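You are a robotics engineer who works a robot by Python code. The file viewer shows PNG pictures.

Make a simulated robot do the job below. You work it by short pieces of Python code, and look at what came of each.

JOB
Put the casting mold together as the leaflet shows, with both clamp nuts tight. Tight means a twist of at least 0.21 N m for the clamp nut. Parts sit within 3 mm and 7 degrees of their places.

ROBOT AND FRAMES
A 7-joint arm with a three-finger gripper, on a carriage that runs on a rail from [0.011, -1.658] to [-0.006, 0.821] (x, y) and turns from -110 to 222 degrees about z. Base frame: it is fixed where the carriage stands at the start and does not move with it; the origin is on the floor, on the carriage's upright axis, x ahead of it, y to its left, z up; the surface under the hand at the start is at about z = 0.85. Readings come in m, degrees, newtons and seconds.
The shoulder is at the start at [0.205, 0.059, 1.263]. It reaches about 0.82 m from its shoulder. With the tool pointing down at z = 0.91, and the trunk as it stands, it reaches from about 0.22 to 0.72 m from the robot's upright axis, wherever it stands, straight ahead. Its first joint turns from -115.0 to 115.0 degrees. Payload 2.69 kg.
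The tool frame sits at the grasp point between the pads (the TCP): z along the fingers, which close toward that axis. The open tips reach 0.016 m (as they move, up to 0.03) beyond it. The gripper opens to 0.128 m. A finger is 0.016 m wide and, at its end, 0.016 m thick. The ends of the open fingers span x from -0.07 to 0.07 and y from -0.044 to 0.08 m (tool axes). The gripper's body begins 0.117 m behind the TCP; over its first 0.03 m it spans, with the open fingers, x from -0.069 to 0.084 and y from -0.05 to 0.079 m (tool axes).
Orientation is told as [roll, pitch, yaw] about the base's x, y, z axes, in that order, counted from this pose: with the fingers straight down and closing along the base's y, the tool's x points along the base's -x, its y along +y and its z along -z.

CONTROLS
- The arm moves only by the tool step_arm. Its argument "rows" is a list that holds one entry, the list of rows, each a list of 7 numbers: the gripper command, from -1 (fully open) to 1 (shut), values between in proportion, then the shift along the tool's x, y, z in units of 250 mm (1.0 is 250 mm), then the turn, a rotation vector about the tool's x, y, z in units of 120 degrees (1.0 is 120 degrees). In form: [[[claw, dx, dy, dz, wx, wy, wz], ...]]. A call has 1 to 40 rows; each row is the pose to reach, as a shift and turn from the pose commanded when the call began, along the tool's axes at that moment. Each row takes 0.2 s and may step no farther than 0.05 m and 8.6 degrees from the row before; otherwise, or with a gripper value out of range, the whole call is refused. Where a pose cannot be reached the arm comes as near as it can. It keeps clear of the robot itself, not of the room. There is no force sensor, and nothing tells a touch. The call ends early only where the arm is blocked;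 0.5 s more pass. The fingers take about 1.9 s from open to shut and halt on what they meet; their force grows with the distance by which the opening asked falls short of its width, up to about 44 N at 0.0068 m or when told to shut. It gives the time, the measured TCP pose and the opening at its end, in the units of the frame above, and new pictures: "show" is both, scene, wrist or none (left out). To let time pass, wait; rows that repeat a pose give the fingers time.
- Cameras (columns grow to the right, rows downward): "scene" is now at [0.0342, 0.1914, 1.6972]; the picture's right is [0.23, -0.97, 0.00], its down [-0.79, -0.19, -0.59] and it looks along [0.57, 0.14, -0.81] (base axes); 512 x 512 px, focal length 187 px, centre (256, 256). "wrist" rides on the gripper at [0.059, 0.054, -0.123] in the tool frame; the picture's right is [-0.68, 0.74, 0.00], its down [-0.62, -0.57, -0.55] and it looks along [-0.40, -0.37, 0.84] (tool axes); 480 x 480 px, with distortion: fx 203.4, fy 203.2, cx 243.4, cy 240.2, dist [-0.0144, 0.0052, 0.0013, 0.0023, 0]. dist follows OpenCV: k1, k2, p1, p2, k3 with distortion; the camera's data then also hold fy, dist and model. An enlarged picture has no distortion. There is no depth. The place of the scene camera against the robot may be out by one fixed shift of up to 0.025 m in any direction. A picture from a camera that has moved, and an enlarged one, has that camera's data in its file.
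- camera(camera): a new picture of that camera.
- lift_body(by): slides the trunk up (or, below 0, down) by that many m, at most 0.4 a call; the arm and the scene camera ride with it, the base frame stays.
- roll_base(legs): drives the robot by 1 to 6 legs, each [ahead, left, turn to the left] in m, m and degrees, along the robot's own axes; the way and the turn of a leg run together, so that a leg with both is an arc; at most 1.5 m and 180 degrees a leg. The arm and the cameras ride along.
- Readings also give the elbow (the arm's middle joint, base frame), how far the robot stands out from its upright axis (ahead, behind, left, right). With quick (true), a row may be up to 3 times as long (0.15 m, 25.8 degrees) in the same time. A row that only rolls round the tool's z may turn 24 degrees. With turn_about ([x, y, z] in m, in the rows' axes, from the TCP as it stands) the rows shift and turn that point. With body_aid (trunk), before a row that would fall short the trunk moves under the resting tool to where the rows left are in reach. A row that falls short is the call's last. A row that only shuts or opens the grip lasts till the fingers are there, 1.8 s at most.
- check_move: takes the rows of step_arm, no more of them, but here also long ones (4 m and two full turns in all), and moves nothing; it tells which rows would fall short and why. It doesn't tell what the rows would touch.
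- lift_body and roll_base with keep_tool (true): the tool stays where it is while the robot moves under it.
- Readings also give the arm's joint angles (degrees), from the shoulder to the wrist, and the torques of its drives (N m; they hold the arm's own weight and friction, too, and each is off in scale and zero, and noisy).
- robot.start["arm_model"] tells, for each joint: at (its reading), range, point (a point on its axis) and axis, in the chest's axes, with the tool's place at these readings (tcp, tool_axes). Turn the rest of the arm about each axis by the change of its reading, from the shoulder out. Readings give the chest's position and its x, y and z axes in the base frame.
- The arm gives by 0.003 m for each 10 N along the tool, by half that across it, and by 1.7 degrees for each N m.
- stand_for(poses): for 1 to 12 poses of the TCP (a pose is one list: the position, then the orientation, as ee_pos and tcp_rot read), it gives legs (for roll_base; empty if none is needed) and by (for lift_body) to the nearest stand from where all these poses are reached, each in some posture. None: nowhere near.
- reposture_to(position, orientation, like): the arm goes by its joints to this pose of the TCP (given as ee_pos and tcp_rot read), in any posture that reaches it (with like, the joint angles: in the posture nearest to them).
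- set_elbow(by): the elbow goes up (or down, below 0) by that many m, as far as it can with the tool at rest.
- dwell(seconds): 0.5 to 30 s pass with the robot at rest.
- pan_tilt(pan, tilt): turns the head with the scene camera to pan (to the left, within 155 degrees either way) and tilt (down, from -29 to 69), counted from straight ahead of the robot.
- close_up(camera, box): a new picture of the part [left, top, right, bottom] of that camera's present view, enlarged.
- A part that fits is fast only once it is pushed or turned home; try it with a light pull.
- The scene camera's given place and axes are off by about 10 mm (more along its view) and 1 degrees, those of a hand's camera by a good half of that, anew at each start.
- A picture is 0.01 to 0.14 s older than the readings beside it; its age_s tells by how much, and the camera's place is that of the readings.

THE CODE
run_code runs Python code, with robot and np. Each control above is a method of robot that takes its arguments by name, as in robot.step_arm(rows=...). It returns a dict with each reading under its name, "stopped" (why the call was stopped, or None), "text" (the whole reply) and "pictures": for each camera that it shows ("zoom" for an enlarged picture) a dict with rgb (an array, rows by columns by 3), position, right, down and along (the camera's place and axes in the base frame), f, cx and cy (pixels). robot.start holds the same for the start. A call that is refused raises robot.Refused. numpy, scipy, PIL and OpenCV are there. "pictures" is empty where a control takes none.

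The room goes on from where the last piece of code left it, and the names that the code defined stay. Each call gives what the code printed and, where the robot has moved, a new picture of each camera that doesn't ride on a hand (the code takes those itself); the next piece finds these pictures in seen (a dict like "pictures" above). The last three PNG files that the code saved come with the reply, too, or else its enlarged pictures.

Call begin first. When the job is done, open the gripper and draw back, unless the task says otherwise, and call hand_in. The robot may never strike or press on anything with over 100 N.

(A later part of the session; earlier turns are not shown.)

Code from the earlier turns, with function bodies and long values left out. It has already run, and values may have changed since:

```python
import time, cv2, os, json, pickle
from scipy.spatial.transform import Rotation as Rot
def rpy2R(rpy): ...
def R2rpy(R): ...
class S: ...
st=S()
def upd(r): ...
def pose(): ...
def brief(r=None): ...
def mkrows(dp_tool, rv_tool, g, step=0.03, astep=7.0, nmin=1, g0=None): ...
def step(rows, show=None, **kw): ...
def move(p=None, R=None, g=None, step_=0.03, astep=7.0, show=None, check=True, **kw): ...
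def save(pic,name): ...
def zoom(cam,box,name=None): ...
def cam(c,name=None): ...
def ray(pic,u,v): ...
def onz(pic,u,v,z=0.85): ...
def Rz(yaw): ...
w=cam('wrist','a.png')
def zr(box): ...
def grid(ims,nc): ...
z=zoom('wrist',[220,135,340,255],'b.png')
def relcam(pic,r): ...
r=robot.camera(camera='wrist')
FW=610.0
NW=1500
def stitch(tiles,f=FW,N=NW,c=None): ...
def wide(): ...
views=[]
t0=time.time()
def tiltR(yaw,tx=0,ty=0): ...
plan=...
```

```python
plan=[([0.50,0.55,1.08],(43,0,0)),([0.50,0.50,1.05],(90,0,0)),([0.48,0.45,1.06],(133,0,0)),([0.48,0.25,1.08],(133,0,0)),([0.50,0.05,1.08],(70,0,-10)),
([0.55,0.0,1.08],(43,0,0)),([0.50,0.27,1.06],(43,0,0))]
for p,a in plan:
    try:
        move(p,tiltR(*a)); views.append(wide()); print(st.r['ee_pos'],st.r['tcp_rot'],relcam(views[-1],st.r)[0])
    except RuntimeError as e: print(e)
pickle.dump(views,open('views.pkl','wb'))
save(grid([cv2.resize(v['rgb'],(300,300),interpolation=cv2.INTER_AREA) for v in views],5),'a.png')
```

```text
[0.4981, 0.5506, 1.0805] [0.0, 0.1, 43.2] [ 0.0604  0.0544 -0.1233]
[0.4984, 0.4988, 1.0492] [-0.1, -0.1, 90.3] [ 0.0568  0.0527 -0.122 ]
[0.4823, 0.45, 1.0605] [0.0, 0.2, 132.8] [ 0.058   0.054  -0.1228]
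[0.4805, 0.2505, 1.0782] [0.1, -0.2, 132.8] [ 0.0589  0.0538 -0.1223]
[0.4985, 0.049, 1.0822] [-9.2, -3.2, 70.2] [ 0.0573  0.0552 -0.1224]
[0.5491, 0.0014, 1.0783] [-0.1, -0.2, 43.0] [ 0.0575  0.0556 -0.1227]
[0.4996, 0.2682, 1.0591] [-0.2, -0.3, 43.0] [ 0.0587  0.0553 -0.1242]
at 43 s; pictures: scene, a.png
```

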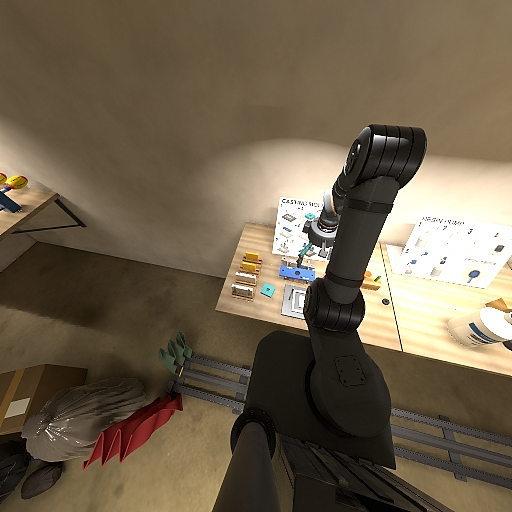

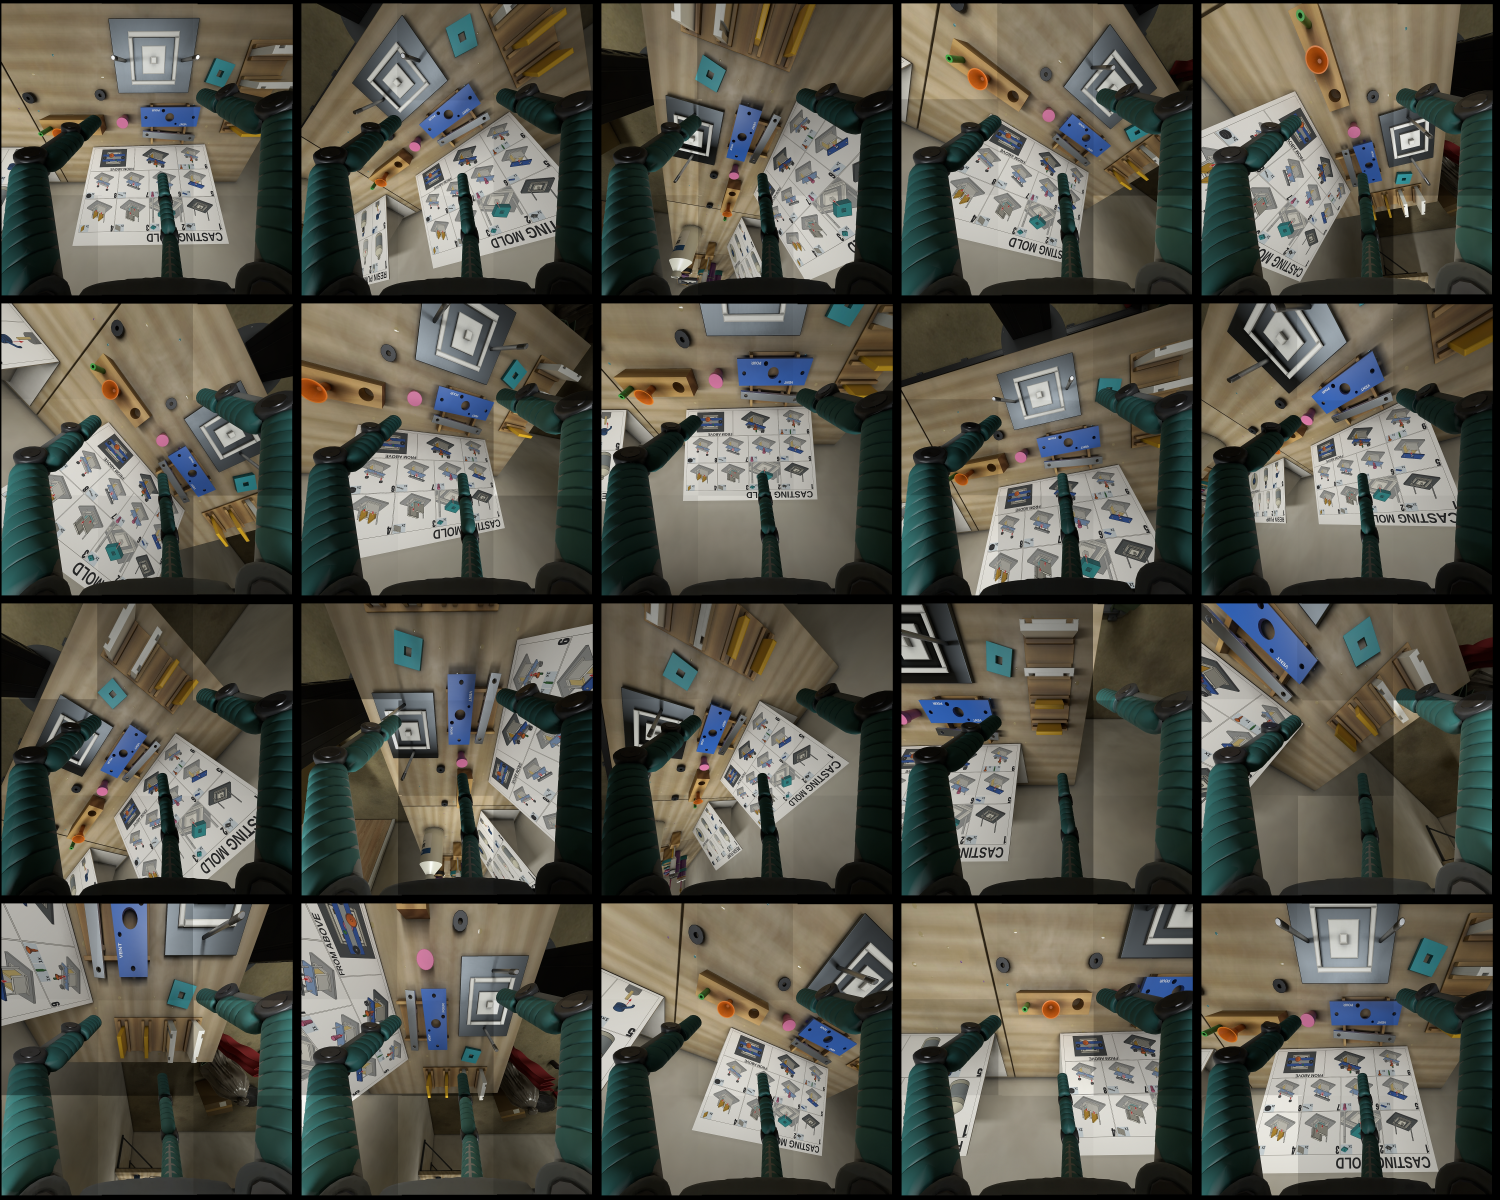

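```python
from scipy.optimize import least_squares
from scipy.sparse import lil_matrix
def camRT(v):
    Rc=np.array([v['right'],v['down'],v['along']],float).T
    U,_,Vt=np.linalg.svd(Rc); return U@Vt, np.array(v['position'],float)
gm=np.full((NW,NW),255,np.uint8)
for poly in [[(0,1500),(0,980),(50,790),(60,740),(180,715),(300,650),(305,600),(400,600),(470,560),(520,590),(510,640),(420,730),(260,875),(330,1380),(480,1390),(790,1370),(775,860),(850,855),(930,1375),(1170,1400),(1200,1320),(1265,1290),(1295,680),(1220,670),(1060,590),(970,510),(990,440),(1080,430),(1170,400),(1210,445),(1320,470),(1500,440),(1500,1500)]]:
    cv2.fillPoly(gm,[np.array(poly,np.int32)],0)
gm[:28]=0; gm[:,:15]=0; gm[:,1455:]=0
sift=cv2.SIFT_create(nfeatures=4000,contrastThreshold=0.02,enable_precise_upscale=True)
def feats(v):
    g=cv2.cvtColor(v['rgb'],cv2.COLOR_RGB2GRAY)
    k,d=sift.detectAndCompute(g,gm)
    keep=[i for i,x in enumerate(k) if x.size<14]
    pts=np.array([k[i].pt for i in keep])+0.5; d=d[keep]
    d=np.sqrt(d/(d.sum(1,keepdims=True)+1e-9)).astype(np.float32)
    return pts,d
t0=time.time()
F=[feats(v) for v in views]; print([len(f[0]) for f in F],time.time()-t0)
bf=cv2.BFMatcher()
def nrm(v,pts): return np.c_[(pts[:,0]-v['cx'])/v['f'],(pts[:,1]-v['cy'])/v['f'],np.ones(len(pts))]
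pairs={}
for i in range(len(views)):
    for j in range(i+1,len(views)):
        D=2-2*F[i][1]@F[j][1].T
        o=np.argpartition(D,1,axis=1)[:,:2]; ar=np.arange(len(D))
        d1=D[ar,o[:,0]]; d2=D[ar,o[:,1]]
        ok=(d1<0.55*d2)&(D.argmin(0)[o[:,0]]==ar)
        a=ar[ok]; b=o[ok,0]
        if len(a)<15: continue
        Ri,pi=camRT(views[i]); Rj,pj=camRT(views[j])
        di=nrm(views[i],F[i][0][a])@Ri.T; dj=nrm(views[j],F[j][0][b])@Rj.T
        di/=np.linalg.norm(di,axis=1)[:,None]; dj/=np.linalg.norm(dj,axis=1)[:,None]
        n=np.cross(di,dj); e=np.abs(n@(pj-pi))/np.linalg.norm(n,axis=1)
        ok=e<0.02
        a,b=a[ok],b[ok]
        if len(a)<15: continue
        E,m=cv2.findEssentialMat(nrm(views[i],F[i][0][a])[:,:2],nrm(views[j],F[j][0][b])[:,:2],np.eye(3),cv2.RANSAC,0.999,1.2/610)
        if m is None: continue
        m=m.ravel()>0
        if m.sum()>=15: pairs[i,j]=(a[m],b[m])
print(len(pairs),sum(len(p[0]) for p in pairs.values()),time.time()-t0)
```

```text
[1188, 1468, 1330, 1162, 1133, 1047, 1266, 1136, 1290, 1404, 1218, 997, 1358, 882, 694, 841, 1079, 1055, 724, 1391] 30.961734771728516
170 20214 36.10381269454956
at 43 s; pictures: none, as the robot has not moved
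```

```python
par={}
def find(x):
    while par.setdefault(x,x)!=x:
        par[x]=par[par[x]]; x=par[x]
    return x
for (i,j),(a,b) in pairs.items():
    for x,y in zip(a,b): par[find((i,int(x)))]=find((j,int(y)))
tr={}
for x in list(par): tr.setdefault(find(x),[]).append(x)
tracks=[t for t in tr.values() if len(t)>=3 and len({i for i,_ in t})==len(t)]
print(len(tracks))
def tri(os_,ds):
    A=np.zeros((3,3)); b=np.zeros(3)
    for o,d in zip(os_,ds):
        d=d/np.linalg.norm(d); M=np.eye(3)-np.outer(d,d); A+=M; b+=M@o
    return np.linalg.solve(A,b)
NV=len(views)
CR=np.array([camRT(v)[0] for v in views]); CP=np.array([camRT(v)[1] for v in views])
oi=[];oj=[];ou=[];P3=[];oidx=[]
for t in tracks:
    X=tri([CP[i] for i,_ in t],[CR[i]@nrm(views[i],F[i][0][[k]])[0] for i,k in t])
    if not(0.25<X[0]<0.9 and -0.4<X[1]<0.7 and 0.8<X[2]<1.25): continue
    for i,k in t: oi.append(i); oj.append(len(P3)); ou.append(nrm(views[i],F[i][0][[k]])[0,:2]); oidx.append(k)
    P3.append(X)
oi=np.array(oi);oj=np.array(oj);ou=np.array(ou);P3=np.array(P3);oidx=np.array(oidx)
print(len(P3),len(oi),np.bincount(oi))
import scipy.sparse as sp, scipy.sparse.linalg as spl
def skew(v):
    z=np.zeros(v.shape[:-1]+(3,3)); z[...,0,1]=-v[...,2];z[...,0,2]=v[...,1];z[...,1,0]=v[...,2];z[...,1,2]=-v[...,0];z[...,2,0]=-v[...,1];z[...,2,1]=v[...,0]; return z
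Rs=CR.copy(); Ps=CP.copy(); X=P3.copy()
for it in range(25):
    Xc=np.einsum('nji,nj->ni',Rs[oi],X[oj]-Ps[oi])
    res=(Xc[:,:2]/Xc[:,2:]-ou)*FW
    e=np.linalg.norm(res,axis=1); c=max(0.5,20*0.5**it)
    wt=1/np.sqrt(1+(e/c)**2)/0.4
    Jp=np.zeros((len(oi),2,3)); Jp[:,0,0]=Jp[:,1,1]=1/Xc[:,2]; Jp[:,:,2]=-Xc[:,:2]/Xc[:,2:]**2; Jp*=FW*wt[:,None,None]
    JX=Jp@Rs[oi].transpose(0,2,1); JR=Jp@skew(Xc)
    data=np.concatenate([JR,-JX,JX],axis=2)
    cols=np.concatenate([oi[:,None]*6+np.arange(6),NV*6+oj[:,None]*3+np.arange(3)],axis=1)
    J=sp.csr_matrix((data.ravel(),(np.repeat(np.arange(2*len(oi)),9),np.repeat(cols,2,axis=0).ravel())),shape=(2*len(oi),NV*6+3*len(X)))
    pw=np.r_[np.tile([0,0,0,1/0.02**2,1/0.02**2,1/0.02**2],NV),np.ones(3*len(X))*1e-3]
    pr=np.r_[np.c_[np.zeros((NV,3)),Ps-CP].ravel(),np.zeros(3*len(X))]
    dx=spl.spsolve((J.T@J+sp.diags(pw+1e-6)).tocsc(),-(J.T@(res*wt[:,None]).ravel())-pw*pr)
    d=dx[:NV*6].reshape(NV,6); Rs=Rs@Rot.from_rotvec(d[:,:3]).as_matrix(); Ps=Ps+d[:,3:]; X=X+dx[NV*6:].reshape(-1,3)
print('median err',np.median(e),np.mean(e<1))
def he_fit(TR,TP,x0,sp_=0.001,sr=0.1):
    def f(x):
        Rw=Rot.from_rotvec(x[:3]).as_matrix(); Rx=Rot.from_rotvec(x[7:10]).as_matrix()
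        pc=(1+x[6])*(Ps-Ps.mean(0))@Rw.T+Ps.mean(0)+x[3:6]
        ep=pc-(TP+TR@x[10:13]); er=Rot.from_matrix((Rw@Rs)@(TR@Rx).transpose(0,2,1)).as_rotvec()
        return np.c_[ep/sp_,np.degrees(er)/sr].ravel()
    s=least_squares(f,x0); r=s.fun.reshape(-1,6)*[sp_*1e3,sp_*1e3,sp_*1e3,sr,sr,sr]
    return s.x,r,np.sqrt(np.diag(np.linalg.inv(s.jac.T@s.jac)))
xa,ra,sa=he_fit(CR,CP,np.zeros(13)); print('cam-data',xa,'\n',ra.std(0),'\n',sa)
ER=np.array([rpy2R(v['rot']) for v in views]); EP=np.array([v['ee'] for v in views])
x0=np.zeros(13); x0[7:10]=Rot.from_matrix(ER[0].T@CR[0]).as_rotvec(); x0[10:]=[.059,.054,-.123]
xb,rb,sb=he_fit(ER,EP,x0); print('ee',xb,'\n',rb.std(0),'\n',sb)
print(np.c_[ra,rb].round(2))
```

```text
1290
1269 7214 [508 483 315 524 332 454 512 470 407 457 379 261 391 168  58  78 202 388 262 565]
median err 0.2034253486697146 0.9040754089270863
cam-data [-0.0005  0.0021  0.0117  0.0046 -0.002   0.0018 -0.0154 -0.0081 -0.0001  0.0038 -0.0036  0.0068  0.0024] 
 [0.5449 0.819  0.6228 0.0814 0.0691 0.078 ] 
 [0.0005 0.0005 0.0013 0.0003 0.0003 0.0013 0.0015 0.0005 0.0008 0.0012 0.0003 0.0008 0.0011]
ee [-0.      0.0014  0.0104  0.0043 -0.0026  0.0018 -0.0139 -0.2987 -0.6781  2.2367  0.0561  0.0471 -0.1249] 
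 [0.6441 0.6617 0.9363 0.0557 0.0778 0.0837] 
 [0.0005 0.0005 0.0013 0.0003 0.0003 0.0013 0.0015 0.0007 0.0008 0.0013 0.0004 0.0004 0.0013]
[[-0.08 -0.97 -1.05  0.07 -0.1   0.04 -0.48  0.46 -0.47  0.01  0.15  0.16]
 [-0.35  0.8  -0.98 -0.05  0.06  0.03  0.32  0.95 -0.29 -0.02  0.08  0.04]
 [ 0.24  0.27  0.84 -0.02 -0.02  0.03 -0.21 -0.05 -0.35 -0.03  0.01 -0.06]
 [ 0.22 -0.23 -0.7  -0.14  0.07  0.   -0.61 -1.21 -0.45 -0.01  0.03  0.03]
 [-0.66  0.5   0.02  0.07 -0.06  0.07 -0.59 -0.33 -0.47  0.07 -0.06 -0.01]
 [-0.43  1.12  0.71 -0.06  0.02  0.03  0.45 -0.02  1.41 -0.03  0.03  0.04]
 [-0.84  0.98  0.66 -0.02 -0.07  0.01  0.68  0.15  1.12 -0.08 -0.01 -0.06]
 [-0.37  0.49  0.84 -0.02 -0.1   0.07  0.66  1.44  0.56  0.08  0.04  0.06]
 [ 0.68 -1.19 -0.42 -0.05  0.1  -0.11  0.55 -0.02 -0.1   0.02 -0.02 -0.01]
 [ 0.4  -0.55 -0.41  0.04 -0.04  0.08 -0.38 -0.9   2.14  0.08 -0.06  0.08]
 [-0.38 -0.42 -0.24 -0.05 -0.06  0.04 -0.26 -0.22 -0.55 -0.06 -0.06 -0.07]
 [-0.52  0.69  0.11  0.14  0.02 -0.09  0.75 -0.38  1.2  -0.03 -0.1  -0.01]
 [ 0.2   0.32  0.42  0.09  0.01  0.03 -0.8  -0.25 -1.1   0.02 -0.05  0.01]
 [ 0.56  0.62 -1.13 -0.02 -0.02  0.06 -0.6  -0.71 -0.91 -0.05  0.03 -0.03]
 [-0.2  -1.43  0.13  0.08 -0.1  -0.25  1.46  0.28 -1.03  0.03 -0.1  -0.2 ]
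 [ 1.   -0.5  -0.05 -0.05  0.1   0.07  0.65 -0.01 -0.39  0.04  0.08  0.17]
 [-0.93  0.25  0.2   0.11  0.05  0.03 -0.8  -0.07 -0.71  0.05 -0.1   0.04]
 [ 0.43 -1.07 -0.18  0.09  0.08 -0.05 -0.42 -0.3  -1.17  0.09 -0.08 -0.13]
 [ 0.85 -0.97  0.89  0.05  0.11 -0.05  0.35 -0.27  0.28 -0.02  0.18 -0.04]
 [ 0.17  1.3   0.33 -0.18 -0.04 -0.01 -0.72  1.47  1.28 -0.11  0.02  0.04]]
at 43 s; pictures: none, as the robot has not moved
```

```python
def fj(x):
    Rw=Rot.from_rotvec(x[:3]).as_matrix(); Rx=Rot.from_rotvec(x[7:10]).as_matrix(); Rn=Rot.from_rotvec(x[13:16]).as_matrix()
    pc=(1+x[6])*(Ps-Ps.mean(0))@Rw.T+Ps.mean(0)+x[3:6]; Rc=Rw@Rs
    Rt=Rc@Rx.T; pt=pc-Rt@x[10:13]
    e1=np.c_[(pt-EP)/7e-4,np.degrees(Rot.from_matrix(Rt@ER.transpose(0,2,1)).as_rotvec())/0.08]
    e2=np.c_[(pt+Rt@x[16:19]-CP)/7e-4,np.degrees(Rot.from_matrix(Rt@Rn@CR.transpose(0,2,1)).as_rotvec())/0.08]
    return np.r_[e1.ravel(),e2.ravel(),(x[16:19]-[.059,.054,-.123])/3e-4]
s=least_squares(fj,np.r_[xb,x0[7:13]]); x=s.x; print(x,np.sqrt(np.diag(np.linalg.inv(s.jac.T@s.jac))),s.fun.std())
Rw=Rot.from_rotvec(x[:3]).as_matrix()
HR=Rot.from_rotvec(x[7:10]).as_matrix(); HP=x[10:13].copy(); NR=Rot.from_rotvec(x[13:16]).as_matrix(); NP=x[16:19].copy()
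def tw(P): return (1+x[6])*(P-Ps.mean(0))@Rw.T+Ps.mean(0)+x[3:6]
MX=tw(X); VP=tw(Ps); VR=Rw@Rs
for v,R_,p_ in zip(views,VR,VP): v['R']=R_; v['p']=p_
good=e<0.8
cnt=np.bincount(oj[good],minlength=len(MX))
sel=good&(cnt[oj]>=3)
MD=np.array([F[i][1][k] for i,k in zip(oi[sel],oidx[sel])]); MJ=oj[sel]
print(len(MD), (cnt>=3).sum())
low=MX[(cnt>=3)&(MX[:,0]<0.66)]
print(low[np.argsort(low[:,2])].round(4)[:80])
def proj(v,P):
    Xc=(np.asarray(P,float)-v['p'])@v['R']
    return np.stack([Xc[...,0]/Xc[...,2]*v['f']+v['cx'],Xc[...,1]/Xc[...,2]*v['f']+v['cy']],-1)
def vray(v,u,w):
    d=v['R']@np.array([(u-v['cx'])/v['f'],(w-v['cy'])/v['f'],1]); return v['p'],d/np.linalg.norm(d)
def vz(v,u,w,z):
    o,d=vray(v,u,w); return o+d*(z-o[2])/d[2]
def ortho(v,c,half,z,res=0.00025,lab=0.02):
    # picture: up = +x, left = +y
    hx,hy=(half,half) if np.isscalar(half) else half
    xs=c[0]+hx-(np.arange(int(2*hx/res))+.5)*res; ys=c[1]+hy-(np.arange(int(2*hy/res))+.5)*res
    G=np.stack(np.broadcast_arrays(xs[:,None],ys[None,:],z),-1)
    uv=(proj(v,G)-0.5).astype(np.float32)
    im=cv2.remap(v['rgb'],uv[...,0],uv[...,1],cv2.INTER_CUBIC)
    if lab:
        for X_ in np.arange(np.ceil((c[0]-hx)/lab),np.floor((c[0]+hx)/lab)+1)*lab:
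            r=int((c[0]+hx-X_)/res); cv2.putText(im,'%.3f'%X_,(12,r+4),0,0.4,(255,255,0),1); cv2.line(im,(0,r),(10,r),(255,255,0),1)
        for Y_ in np.arange(np.ceil((c[1]-hy)/lab),np.floor((c[1]+hy)/lab)+1)*lab:
            r=int((c[1]+hy-Y_)/res); cv2.putText(im,'%.3f'%Y_,(r-18,22),0,0.4,(255,255,0),1); cv2.line(im,(r,0),(r,10),(255,255,0),1)
    return im
save(ortho(views[0],(0.50,0.25),(0.18,0.36),0.862,res=0.0005,lab=0.04),'a.png')
```

```text
[-0.0003  0.0018  0.0112  0.0045 -0.0023  0.0019 -0.0146 -0.2988 -0.6776  2.236   0.056   0.047  -0.125  -0.2932 -0.6681  2.2341  0.0586  0.0542 -0.1231] [0.0003 0.0003 0.0007 0.0002 0.0002 0.0006 0.0008 0.0005 0.0005 0.0007 0.0002 0.0002 0.0006 0.0006 0.0006 0.0005 0.0002 0.0002 0.0002] 1.0029549681821819
6014 1095
[[ 0.419   0.1067  0.8387]
 [ 0.3692 -0.0037  0.8496]
 [ 0.3693 -0.0034  0.8497]
 [ 0.6554 -0.183   0.8499]
 [ 0.5128 -0.1102  0.8504]
 [ 0.5636  0.4396  0.8507]
 [ 0.5635  0.4395  0.8507]
 [ 0.6307  0.466   0.8507]
 [ 0.6313  0.4643  0.8509]
 [ 0.6307  0.4658  0.851 ]
 [ 0.6228  0.0676  0.8511]
 [ 0.5712  0.0955  0.8526]
 [ 0.6498 -0.1727  0.8527]
 [ 0.3422  0.4893  0.8532]
 [ 0.5826  0.4904  0.8536]
 [ 0.6228  0.2633  0.8538]
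 [ 0.6155  0.2471  0.8544]
 [ 0.634  -0.154   0.8548]
 [ 0.4898  0.3601  0.8551]
 [ 0.5728  0.4985  0.8563]
 [ 0.4129  0.4919  0.8567]
 [ 0.5386  0.5923  0.8568]
 [ 0.3464  0.4926  0.8575]
 [ 0.5382  0.4956  0.8578]
 [ 0.4952  0.4933  0.8579]
 [ 0.5795  0.4941  0.8582]
 [ 0.6485  0.0336  0.8583]
 [ 0.4949  0.4933  0.8583]
 [ 0.6346  0.4471  0.8584]
 [ 0.6347  0.447   0.8585]
 [ 0.6481  0.0341  0.8586]
 [ 0.4867  0.361   0.8592]
 [ 0.4865  0.3569  0.8599]
 [ 0.5672  0.4983  0.8604]
 [ 0.3943  0.4649  0.8605]
 [ 0.5043  0.4971  0.8605]
 [ 0.5473  0.4964  0.8623]
 [ 0.5689  0.496   0.8628]
 [ 0.4859  0.4952  0.863 ]
 [ 0.6398  0.341   0.8635]
 [ 0.4889  0.3544  0.8636]
 [ 0.6399  0.341   0.8636]
 [ 0.571   0.4953  0.8639]
 [ 0.5364  0.3069  0.8639]
 [ 0.6244  0.2589  0.864 ]
 [ 0.6396  0.3409  0.8641]
 [ 0.6396  0.3788  0.8646]
 [ 0.4428  0.4928  0.8654]
 [ 0.4622  0.1015  0.8656]
 [ 0.466   0.1005  0.866 ]
 [ 0.6469  0.252   0.8661]
 [ 0.4713 -0.1117  0.8668]
 [ 0.5782  0.3333  0.8669]
 [ 0.3408  0.2066  0.8673]
 [ 0.5665  0.5139  0.8673]
 [ 0.5665  0.5135  0.8676]
 [ 0.6199  0.367   0.8679]
 [ 0.5731  0.2711  0.8679]
 [ 0.5723  0.2663  0.8681]
 [ 0.4856  0.2505  0.8681]
 [ 0.6495 -0.2609  0.8681]
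 [ 0.5717  0.4951  0.8682]
 [ 0.6464  0.2511  0.8682]
 [ 0.5722  0.3492  0.8686]
 [ 0.3776  0.4942  0.8687]
 [ 0.6491 -0.2596  0.8687]
 [ 0.6569  0.0741  0.8687]
 [ 0.5094  0.4974  0.8687]
 [ 0.5732  0.2839  0.869 ]
 [ 0.5694  0.2432  0.8694]
 [ 0.5786  0.3511  0.8697]
 [ 0.3752  0.4939  0.8697]
 [ 0.6494  0.2524  0.8702]
 [ 0.6218  0.2425  0.8705]
 [ 0.4299  0.2025  0.8707]
 [ 0.5676  0.497   0.8709]
 [ 0.5047  0.4995  0.8709]
 [ 0.4217  0.4953  0.8712]
 [ 0.5502  0.4988  0.8712]
 [ 0.4389  0.4944  0.8718]]
at 43 s; pictures: a.png
```

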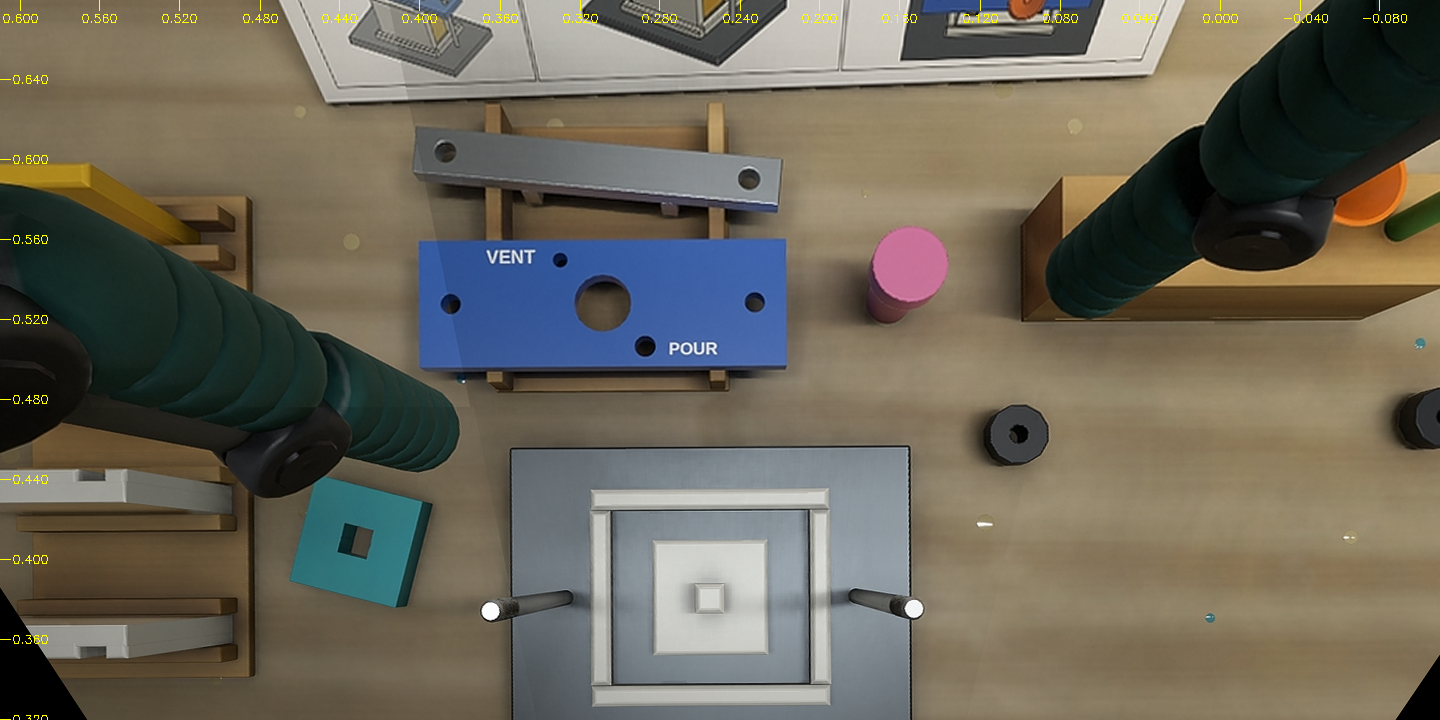

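```python
from scipy.ndimage import map_coordinates, gaussian_filter1d
def seg(a,b,n=12,m=0.08):
    t=np.linspace(m,1-m,n)[:,None]; return np.array(a,float)*(1-t)+np.array(b,float)*t
def circ(c,r,n=36,a0=0,a1=360,R=None):
    t=np.radians(np.linspace(a0,a1,n,endpoint=(a1-a0)<360)); P=np.c_[r*np.cos(t),r*np.sin(t),0*t]
    return np.array(c,float)+(P if R is None else P@R.T)
def Rzz(deg): return Rot.from_euler('z',deg,degrees=True).as_matrix()
def rect(c,hx,hy,R=np.eye(3),n=12,sides=(0,1,2,3)):
    k=np.array([[hx,hy,0],[hx,-hy,0],[-hx,-hy,0],[-hx,hy,0]])@R.T+np.array(c,float)
    return [seg(k[i],k[(i+1)%4],n) for i in sides]   # 0:+x 1:-y 2:-x 3:+y
def cylsil(v,a,b,r,r2=None,n=10):
    a=np.array(a,float);b=np.array(b,float); ax=(b-a)/np.linalg.norm(b-a); r2=r if r2 is None else r2
    d=v['p']-a; h=d@ax; d=d-ax*h; D=np.linalg.norm(d); d/=D; s=np.cross(ax,d)
    rr=r+(r2-r)*h/np.linalg.norm(b-a); c=np.clip(rr/D,-1,1); sn=np.sqrt(1-c*c)
    return [seg(a+r*(d*c+k*s*sn),b+r2*(d*c+k*s*sn),n) for k in(1,-1)]
def boxedges(v,c,h,R,n=10,skip=(),p0=None):
    c=np.array(c,float); h=np.array(h,float); cl=R.T@((v['p'])-c); out=[]
    for ax in range(3):
        i,j=[k for k in range(3) if k!=ax]
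        for si in(1,-1):
            for sj in(1,-1):
                if (ax,si,sj) in skip: continue
                a=np.zeros(3);a[i]=si*h[i];a[j]=sj*h[j];b=a.copy();a[ax]=-h[ax];b[ax]=h[ax]
                P=seg(c+R@a,c+R@b,n)
                if not(si*cl[i]>h[i] or sj*cl[j]>h[j]): P=P*np.nan
                out.append(P)
    return out
def gimg(v):
    if '_g' not in v: v['_g']=cv2.GaussianBlur(v['rgb'],(0,0),0.7)
    return v['_g']
def findedges(v,uv,nr,rad,mask=None):
    im=gimg(v); ss=np.arange(-rad-1,rad+1.01,0.5); tg=np.c_[-nr[:,1],nr[:,0]]
    pr=0
    for t in(-2,-1,0,1,2):
        G=(uv[:,None,:]+ss[None,:,None]*nr[:,None,:]+t*tg[:,None,:]-0.5).astype(np.float32)
        pr=pr+cv2.remap(im,G[...,0],G[...,1],cv2.INTER_LINEAR).astype(float)/5
    g=np.linalg.norm(pr[:,2:]-pr[:,:-2],axis=2); g=gaussian_filter1d(g,0.8,axis=1); s1=ss[1:-1]
    pk=np.zeros_like(g); pk[:,1:-1]=g[:,1:-1]*((g[:,1:-1]>=g[:,2:])&(g[:,1:-1]>=g[:,:-2]))
    k=(pk*np.exp(-0.5*(s1/(rad*0.8))**2)).argmax(1); ar=np.arange(len(k)); val=pk[ar,k]; k=np.clip(k,1,len(s1)-2)
    a,b,c=g[ar,k-1],g[ar,k],g[ar,k+1]; off=np.clip(0.5*(a-c)/(a-2*b+c-1e-9),-1,1)*0.5
    H,W=im.shape[:2]; ok=(val>3)&(uv[:,0]>rad+3)&(uv[:,0]<W-rad-3)&(uv[:,1]>rad+3)&(uv[:,1]<H-rad-3)
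    if mask is not None: ok&=mask[np.clip(uv[:,1].astype(int),0,H-1),np.clip(uv[:,0].astype(int),0,W-1)]>0
    return s1[k]+off,ok
def efit(model,par,free,vs,rads=(8,5,3,2),verbose=True,prior=None):
    par=dict(par); sc=np.array([1.0 if k.startswith('a') else 1e-3 for k in free])
    for rad in rads:
        obs=[]
        for v in vs:
            cs=model(par,v); uv=[proj(v,c) for c in cs]
            tg=np.vstack([np.gradient(u,axis=0) for u in uv]); uv=np.vstack(uv); P=np.vstack(cs)
            fin=np.isfinite(uv).all(1)&np.isfinite(tg).all(1)&(np.nan_to_num(P-v['p'])@v['R'][:,2]>0.02)
            uv=np.where(fin[:,None],uv,-100); tg=np.where(fin[:,None],tg,1); tg/=np.linalg.norm(tg,axis=1)[:,None]+1e-12
            nr=np.c_[-tg[:,1],tg[:,0]]
            s_,ok=findedges(v,np.clip(uv,-100,5000),nr,rad*v.get('k',1),v.get('mask',gm if v['rgb'].shape[0]==NW else None)); ok&=fin
            obs.append((uv+s_[:,None]*nr,nr,ok))
        x0=np.array([par[k] for k in free])
        def f(x):
            q=dict(par); q.update(zip(free,x0+x*sc))
            r=[np.nan_to_num(((proj(v,np.vstack(model(q,v)))-o[0])*o[1]).sum(1)[o[2]]) for v,o in zip(vs,obs)]
            return np.concatenate(r+[x*0.02])
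        s=least_squares(f,np.zeros(len(free)),loss='cauchy',f_scale=max(0.5,rad/5),max_nfev=15,diff_step=None)
        par.update(zip(free,x0+s.x*sc))
    if verbose:
        sd=np.sqrt(np.diag(np.linalg.pinv(s.jac.T@s.jac)))
        print(' '.join(('%s=%.2f(%.2f)'%(k,par[k],d) if k.startswith('a') else '%s=%.2fmm(%.2f)'%(k,par[k]*1e3,d)) for k,d in zip(free,sd)),'| n',len(s.fun),'med',np.median(np.abs(s.fun)).round(2))
    return par
def crop(v,c,half,size=480,curves=None,col=(255,0,0)):
    uv=proj(v,c); d=(np.array(c)-v['p'])@v['R'][:,2]; h=half*v['f']/d; s=size/(2*h)
    M=np.array([[s,0,(0.5-uv[0])*s+size/2-0.5],[0,s,(0.5-uv[1])*s+size/2-0.5]])
    im=cv2.warpAffine(v['rgb'],M,(size,size),flags=cv2.INTER_CUBIC)
    for cu in curves or []:
        if not np.isfinite(cu).all(): continue
        for q in (proj(v,cu)-uv)*s+size/2-0.5:
            if np.abs(q).max()<1e4: cv2.circle(im,(int(q[0]*16),int(q[1]*16)),14,col,-1,cv2.LINE_AA,4)
    return im
def base_model(q,v):
    R=Rzz(q['a']); c=np.array([q['x'],q['y'],0]); Z=lambda z:c+[0,0,z]
    cs=rect(Z(q['zb']),q['bx'],q['by'],R,16)
    for sgn in(1,-1):
        o=R@[0,sgn*q['ry'],0]
        cs+=[circ(Z(q['zr'])+o,q['rt'],16)]+cylsil(v,Z(q['zb']+0.02)+o,Z(q['zr']-0.03)+o,q['rr'])
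    return cs
# rod top by triangulation of bright discs in views 0 and 19
B=dict(x=0.381,y=0.255,a=0.4,zb=0.862,bx=0.075,by=0.100,ry=0.07,zr=0.985,rt=0.003,rr=0.004)
save(grid([crop(views[i],[0.381,0.255,0.90],0.13,500,base_model(B,views[i])) for i in (0,1,8,11,16,4)],3),'a.png')
```

```text
at 43 s; pictures: a.png
```

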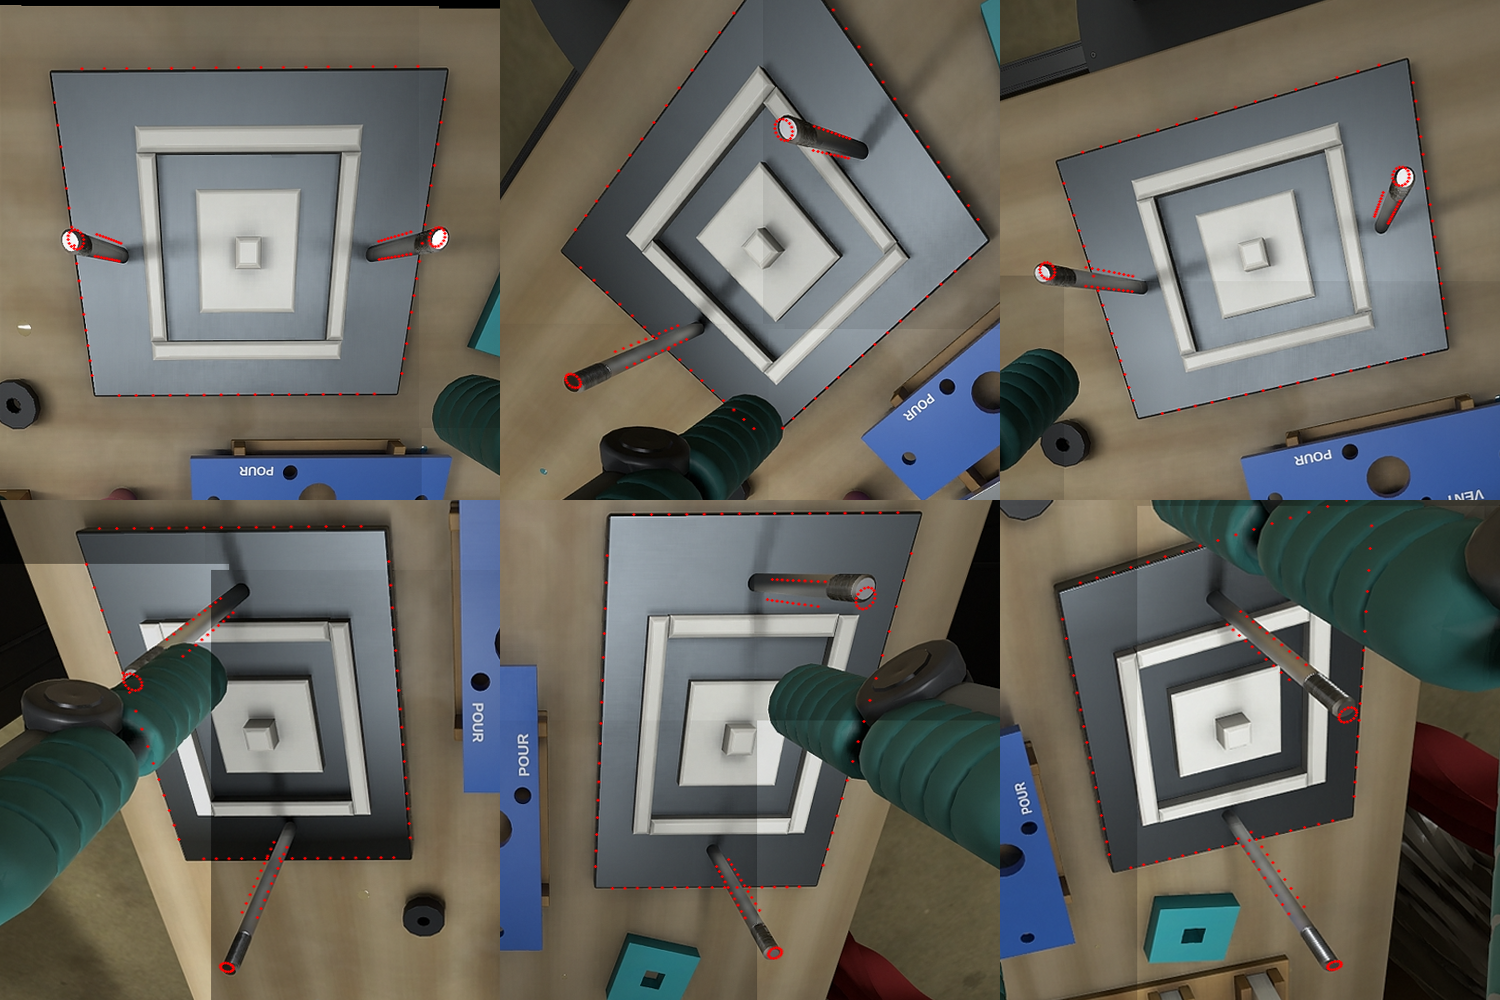

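```python
vs=[views[i] for i in (0,1,2,3,4,5,6,8,10,11,12,16,19)]
B=efit(base_model,B,list(B),vs,rads=(10,6,4,2.5,2))
def teal_model(q,v):
    R=Rzz(q['a']); c=np.array([q['x'],q['y'],0])
    return boxedges(v,c+[0,0,(q['z']+q['z0'])/2],[q['hx'],q['hy'],(q['z']-q['z0'])/2],R)+rect(c+[0,0,q['z']],q['h2'],q['h2'],R,5)
T=dict(x=0.409,y=0.430,a=-14,z=0.866,z0=0.850,hx=0.026,hy=0.026,h2=0.007)
vt=[views[i] for i in (0,1,2,4,8,10,11,12,13,14,16,19)]
T=efit(teal_model,T,list(T),vt,rads=(10,6,4,2.5,2))
def lid_model(q,v):
    R=Rzz(q['a']); c=np.array([q['x'],q['y'],q['z']])
    cs=boxedges(v,c-[0,0,q['t']/2],[q['hx'],q['hy'],q['t']/2],R)
    cs+=[circ(c+R@[0,s*q['ry'],0],q['rh'],16) for s in(1,-1)]+[circ(c,q['rc'],24),circ(c+R@[q['px'],q['py'],0],q['pr'],16),circ(c+R@[q['vx'],q['vy'],0],q['vr'],16)]
    return cs
L=dict(x=0.5165,y=0.304,z=0.888,a=0.3,t=0.008,hx=0.0295,hy=0.085,ry=0.07,rh=0.005,rc=0.013,px=-0.020,py=-0.020,pr=0.005,vx=0.020,vy=0.020,vr=0.0035)
vl=[views[i] for i in (0,1,2,3,4,5,6,7,8,9,10,11,12,15,16,19)]
save(grid([crop(v,[0.53,0.304,0.88],0.11,500,lid_model(L,v)) for v in vl[:3]]+[crop(v,[0.409,0.43,0.86],0.05,500,teal_model(T,v)) for v in vt[:3]],3),'a.png')
```

```text
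x=381.52mm(0.02) y=254.46mm(0.02) a=0.34(0.02) zb=865.35mm(0.13) bx=73.87mm(0.06) by=98.72mm(0.06) ry=71.97mm(0.03) zr=984.55mm(0.08) rt=2.95mm(0.03) rr=3.77mm(0.02) | n 1298 med 0.29
x=409.30mm(0.03) y=430.93mm(0.03) a=-14.20(0.08) z=864.42mm(0.09) z0=850.65mm(0.21) hx=27.18mm(0.03) hy=27.17mm(0.03) h2=7.50mm(0.04) | n 1114 med 0.21
at 43 s; pictures: a.png
```

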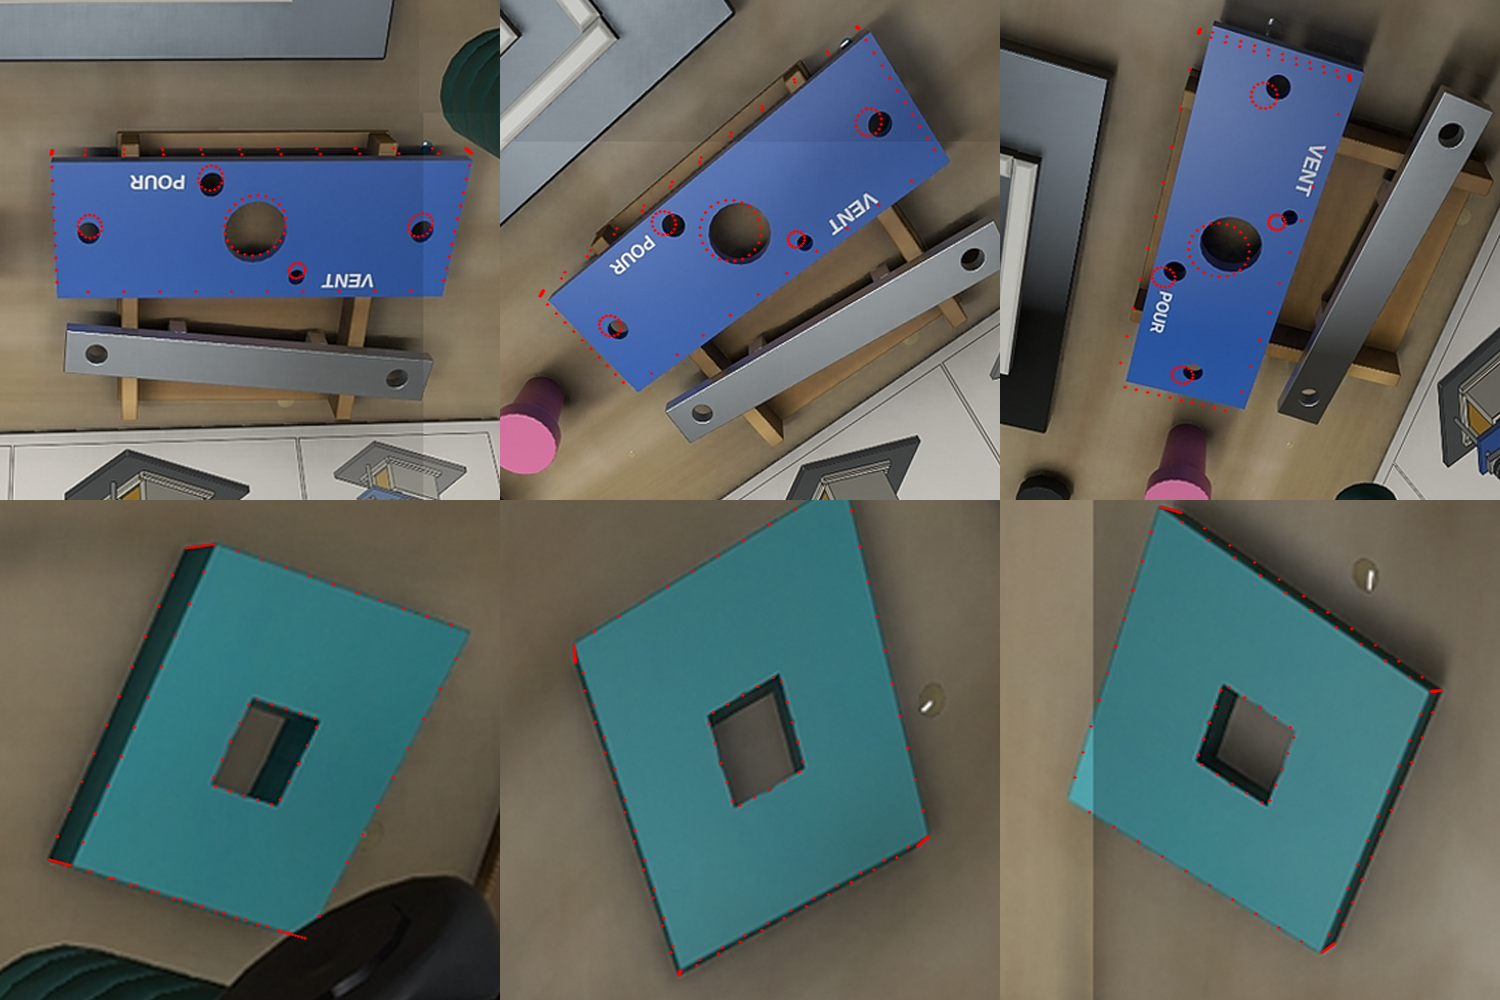

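```python
L.update(x=0.5195,y=0.3055,z=0.880,ry=0.072,hy=0.086,hx=0.030)
L=efit(lid_model,L,list(L),vl,rads=(12,8,5,3,2))
def bar_model(q,v):
    R=Rzz(q['a']); c=np.array([q['x'],q['y'],q['z']])
    cs=boxedges(v,c-[0,0,q['t']/2],[q['hx'],q['hy'],q['t']/2],R)
    return cs+[circ(c+R@[0,s*q['ry'],0],q['rh'],16) for s in(1,-1)]
Br=dict(x=0.585,y=0.308,z=0.880,a=-5,t=0.008,hx=0.011,hy=0.086,ry=0.072,rh=0.005)
Br=efit(bar_model,Br,list(Br),vl,rads=(14,8,5,3,2))
save(grid([crop(v,[0.55,0.304,0.88],0.11,500,lid_model(L,v)+bar_model(Br,v)) for v in vl[:3]],3),'a.png')
save(grid([crop(views[i],[0.46,0.54,0.89],0.15,700) for i in (13,15,14,12)],2),'b.png')
save(ortho(views[13],(0.46,0.54),(0.14,0.08),0.925,res=0.0003),'c.png')
```

```text
x=521.18mm(0.02) y=305.21mm(0.02) z=882.71mm(0.05) a=0.32(0.02) t=0.22mm(0.19) hx=29.93mm(0.03) hy=86.86mm(0.03) ry=71.93mm(0.04) rh=4.63mm(0.03) rc=13.33mm(0.03) px=-20.47mm(0.06) py=-20.00mm(0.06) pr=4.83mm(0.04) vx=20.50mm(0.06) vy=19.99mm(0.06) vr=3.30mm(0.04) | n 2582 med 0.09
x=585.76mm(0.05) y=307.62mm(0.03) z=883.49mm(0.10) a=-5.09(0.03) t=0.21mm(0.17) hx=10.76mm(0.04) hy=86.46mm(0.04) ry=71.90mm(0.06) rh=4.92mm(0.04) | n 1725 med 0.25
at 43 s; pictures: a.png, b.png, c.png
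```

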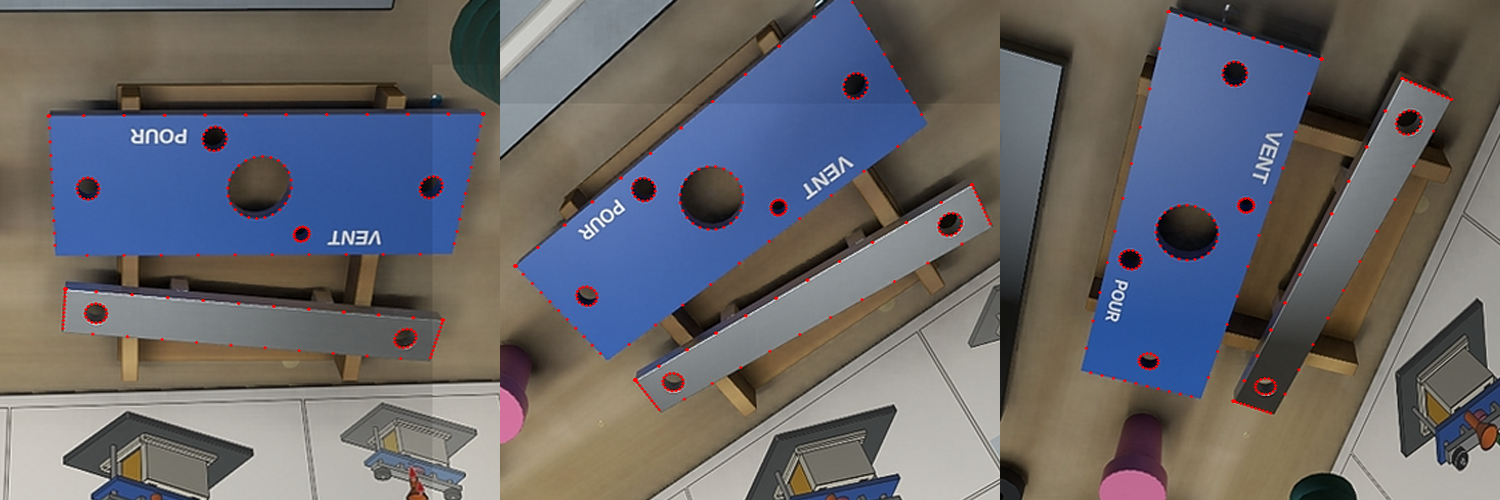

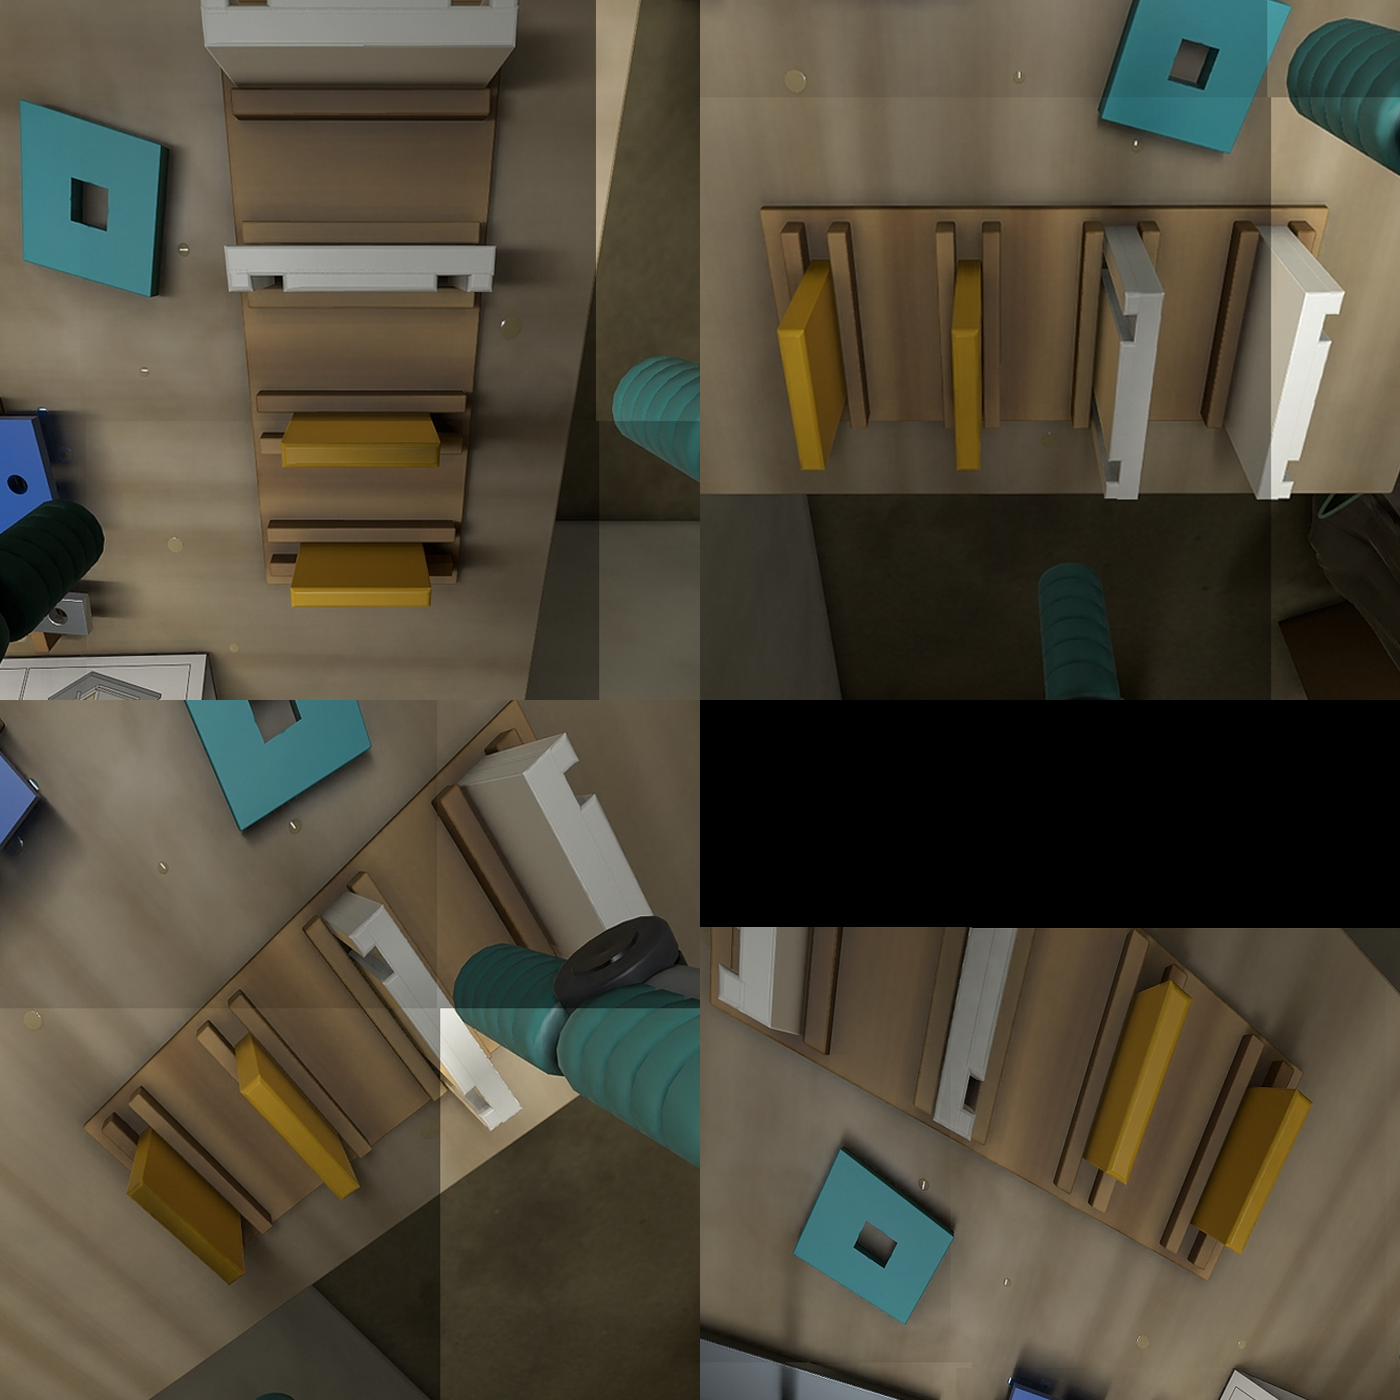

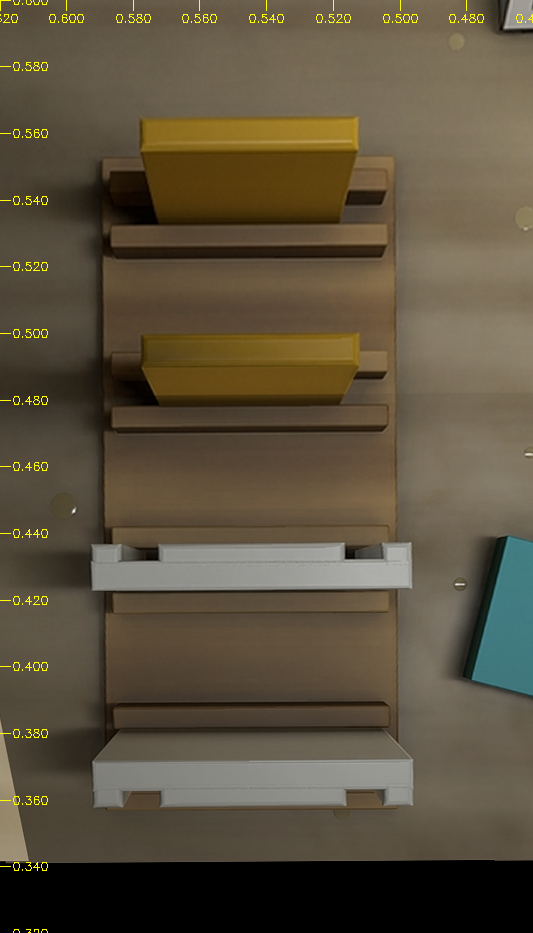

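```python
def Rq(q): return Rot.from_euler('xyz',[q.get('ax',0),q.get('ay',0),q['a']],degrees=True).as_matrix()
def wall_model(q,v):
    R=Rq(q); top=np.array([q['x'],q['y'],q['z']])
    cs=boxedges(v,top-R@[0,0,q['h']/2],[q['hx'],q['hy'],q['h']/2],R,skip=[(1,1,-1),(1,-1,-1)] if q.get('rack',1) else [])
    return cs
vw=[views[i] for i in (0,1,2,4,10,12,13,14,15,16,19)]
W1=dict(x=0.3655,y=0.5445,z=0.925,a=0.3,hx=0.007,hy=0.048,h=0.070,ay=0,ax=0)
W2=dict(W1,x=0.430); Y1=dict(W1,x=0.495,hx=0.005,hy=0.0325); Y2=dict(Y1,x=0.560)
fr=['x','y','z','a','hx','hy','h']
W1,W2,Y1,Y2=[efit(wall_model,q,fr,vw,rads=(8,5,3,2)) for q in (W1,W2,Y1,Y2)]
save(grid([crop(views[i],[0.46,0.54,0.89],0.13,700,sum([wall_model(q,views[i]) for q in (W1,W2,Y1,Y2)],[])) for i in (15,10)],2),'a.png')
def fence_model(q,v):
    R=Rzz(B['a']); c=np.array([B['x'],B['y'],0]); Z=lambda z:c+[0,0,z]
    return rect(Z(q['zf']),q['fx'],q['fy'],R,16)+rect(Z(q['zf']),q['ox'],q['oy'],R,16)+rect(Z(q['zp']),q['px'],q['py'],R,12)
Fe=dict(zf=0.869,fx=0.043,fy=0.049,ox=0.053,oy=0.059,zp=0.870,px=0.028,py=0.028)
Fe=efit(fence_model,Fe,list(Fe),vs,rads=(5,3,2))
save(grid([crop(views[i],[0.381,0.255,0.87],0.07,700,fence_model(Fe,views[i])) for i in (19,4)],2),'b.png')
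```

```text
x=364.88mm(0.07) y=544.28mm(0.09) z=925.91mm(0.14) a=0.44(0.08) hx=6.99mm(0.05) hy=48.12mm(0.09) h=67.42mm(0.20) | n 548 med 0.24
x=429.84mm(0.04) y=544.42mm(0.07) z=925.99mm(0.15) a=0.32(0.06) hx=6.92mm(0.04) hy=47.86mm(0.06) h=67.42mm(0.21) | n 588 med 0.25
x=494.78mm(0.04) y=544.89mm(0.06) z=925.01mm(0.16) a=0.44(0.09) hx=4.89mm(0.04) hy=32.71mm(0.06) h=67.17mm(0.24) | n 644 med 0.25
x=559.77mm(0.06) y=545.33mm(0.06) z=924.87mm(0.14) a=0.40(0.11) hx=4.89mm(0.04) hy=32.74mm(0.04) h=67.20mm(0.25) | n 623 med 0.21
zf=872.49mm(0.07) fx=42.79mm(0.04) fy=48.59mm(0.04) ox=52.65mm(0.04) oy=58.34mm(0.04) zp=873.01mm(0.11) px=27.92mm(0.04) py=27.84mm(0.05) | n 1713 med 0.21
at 43 s; pictures: a.png, b.png
```

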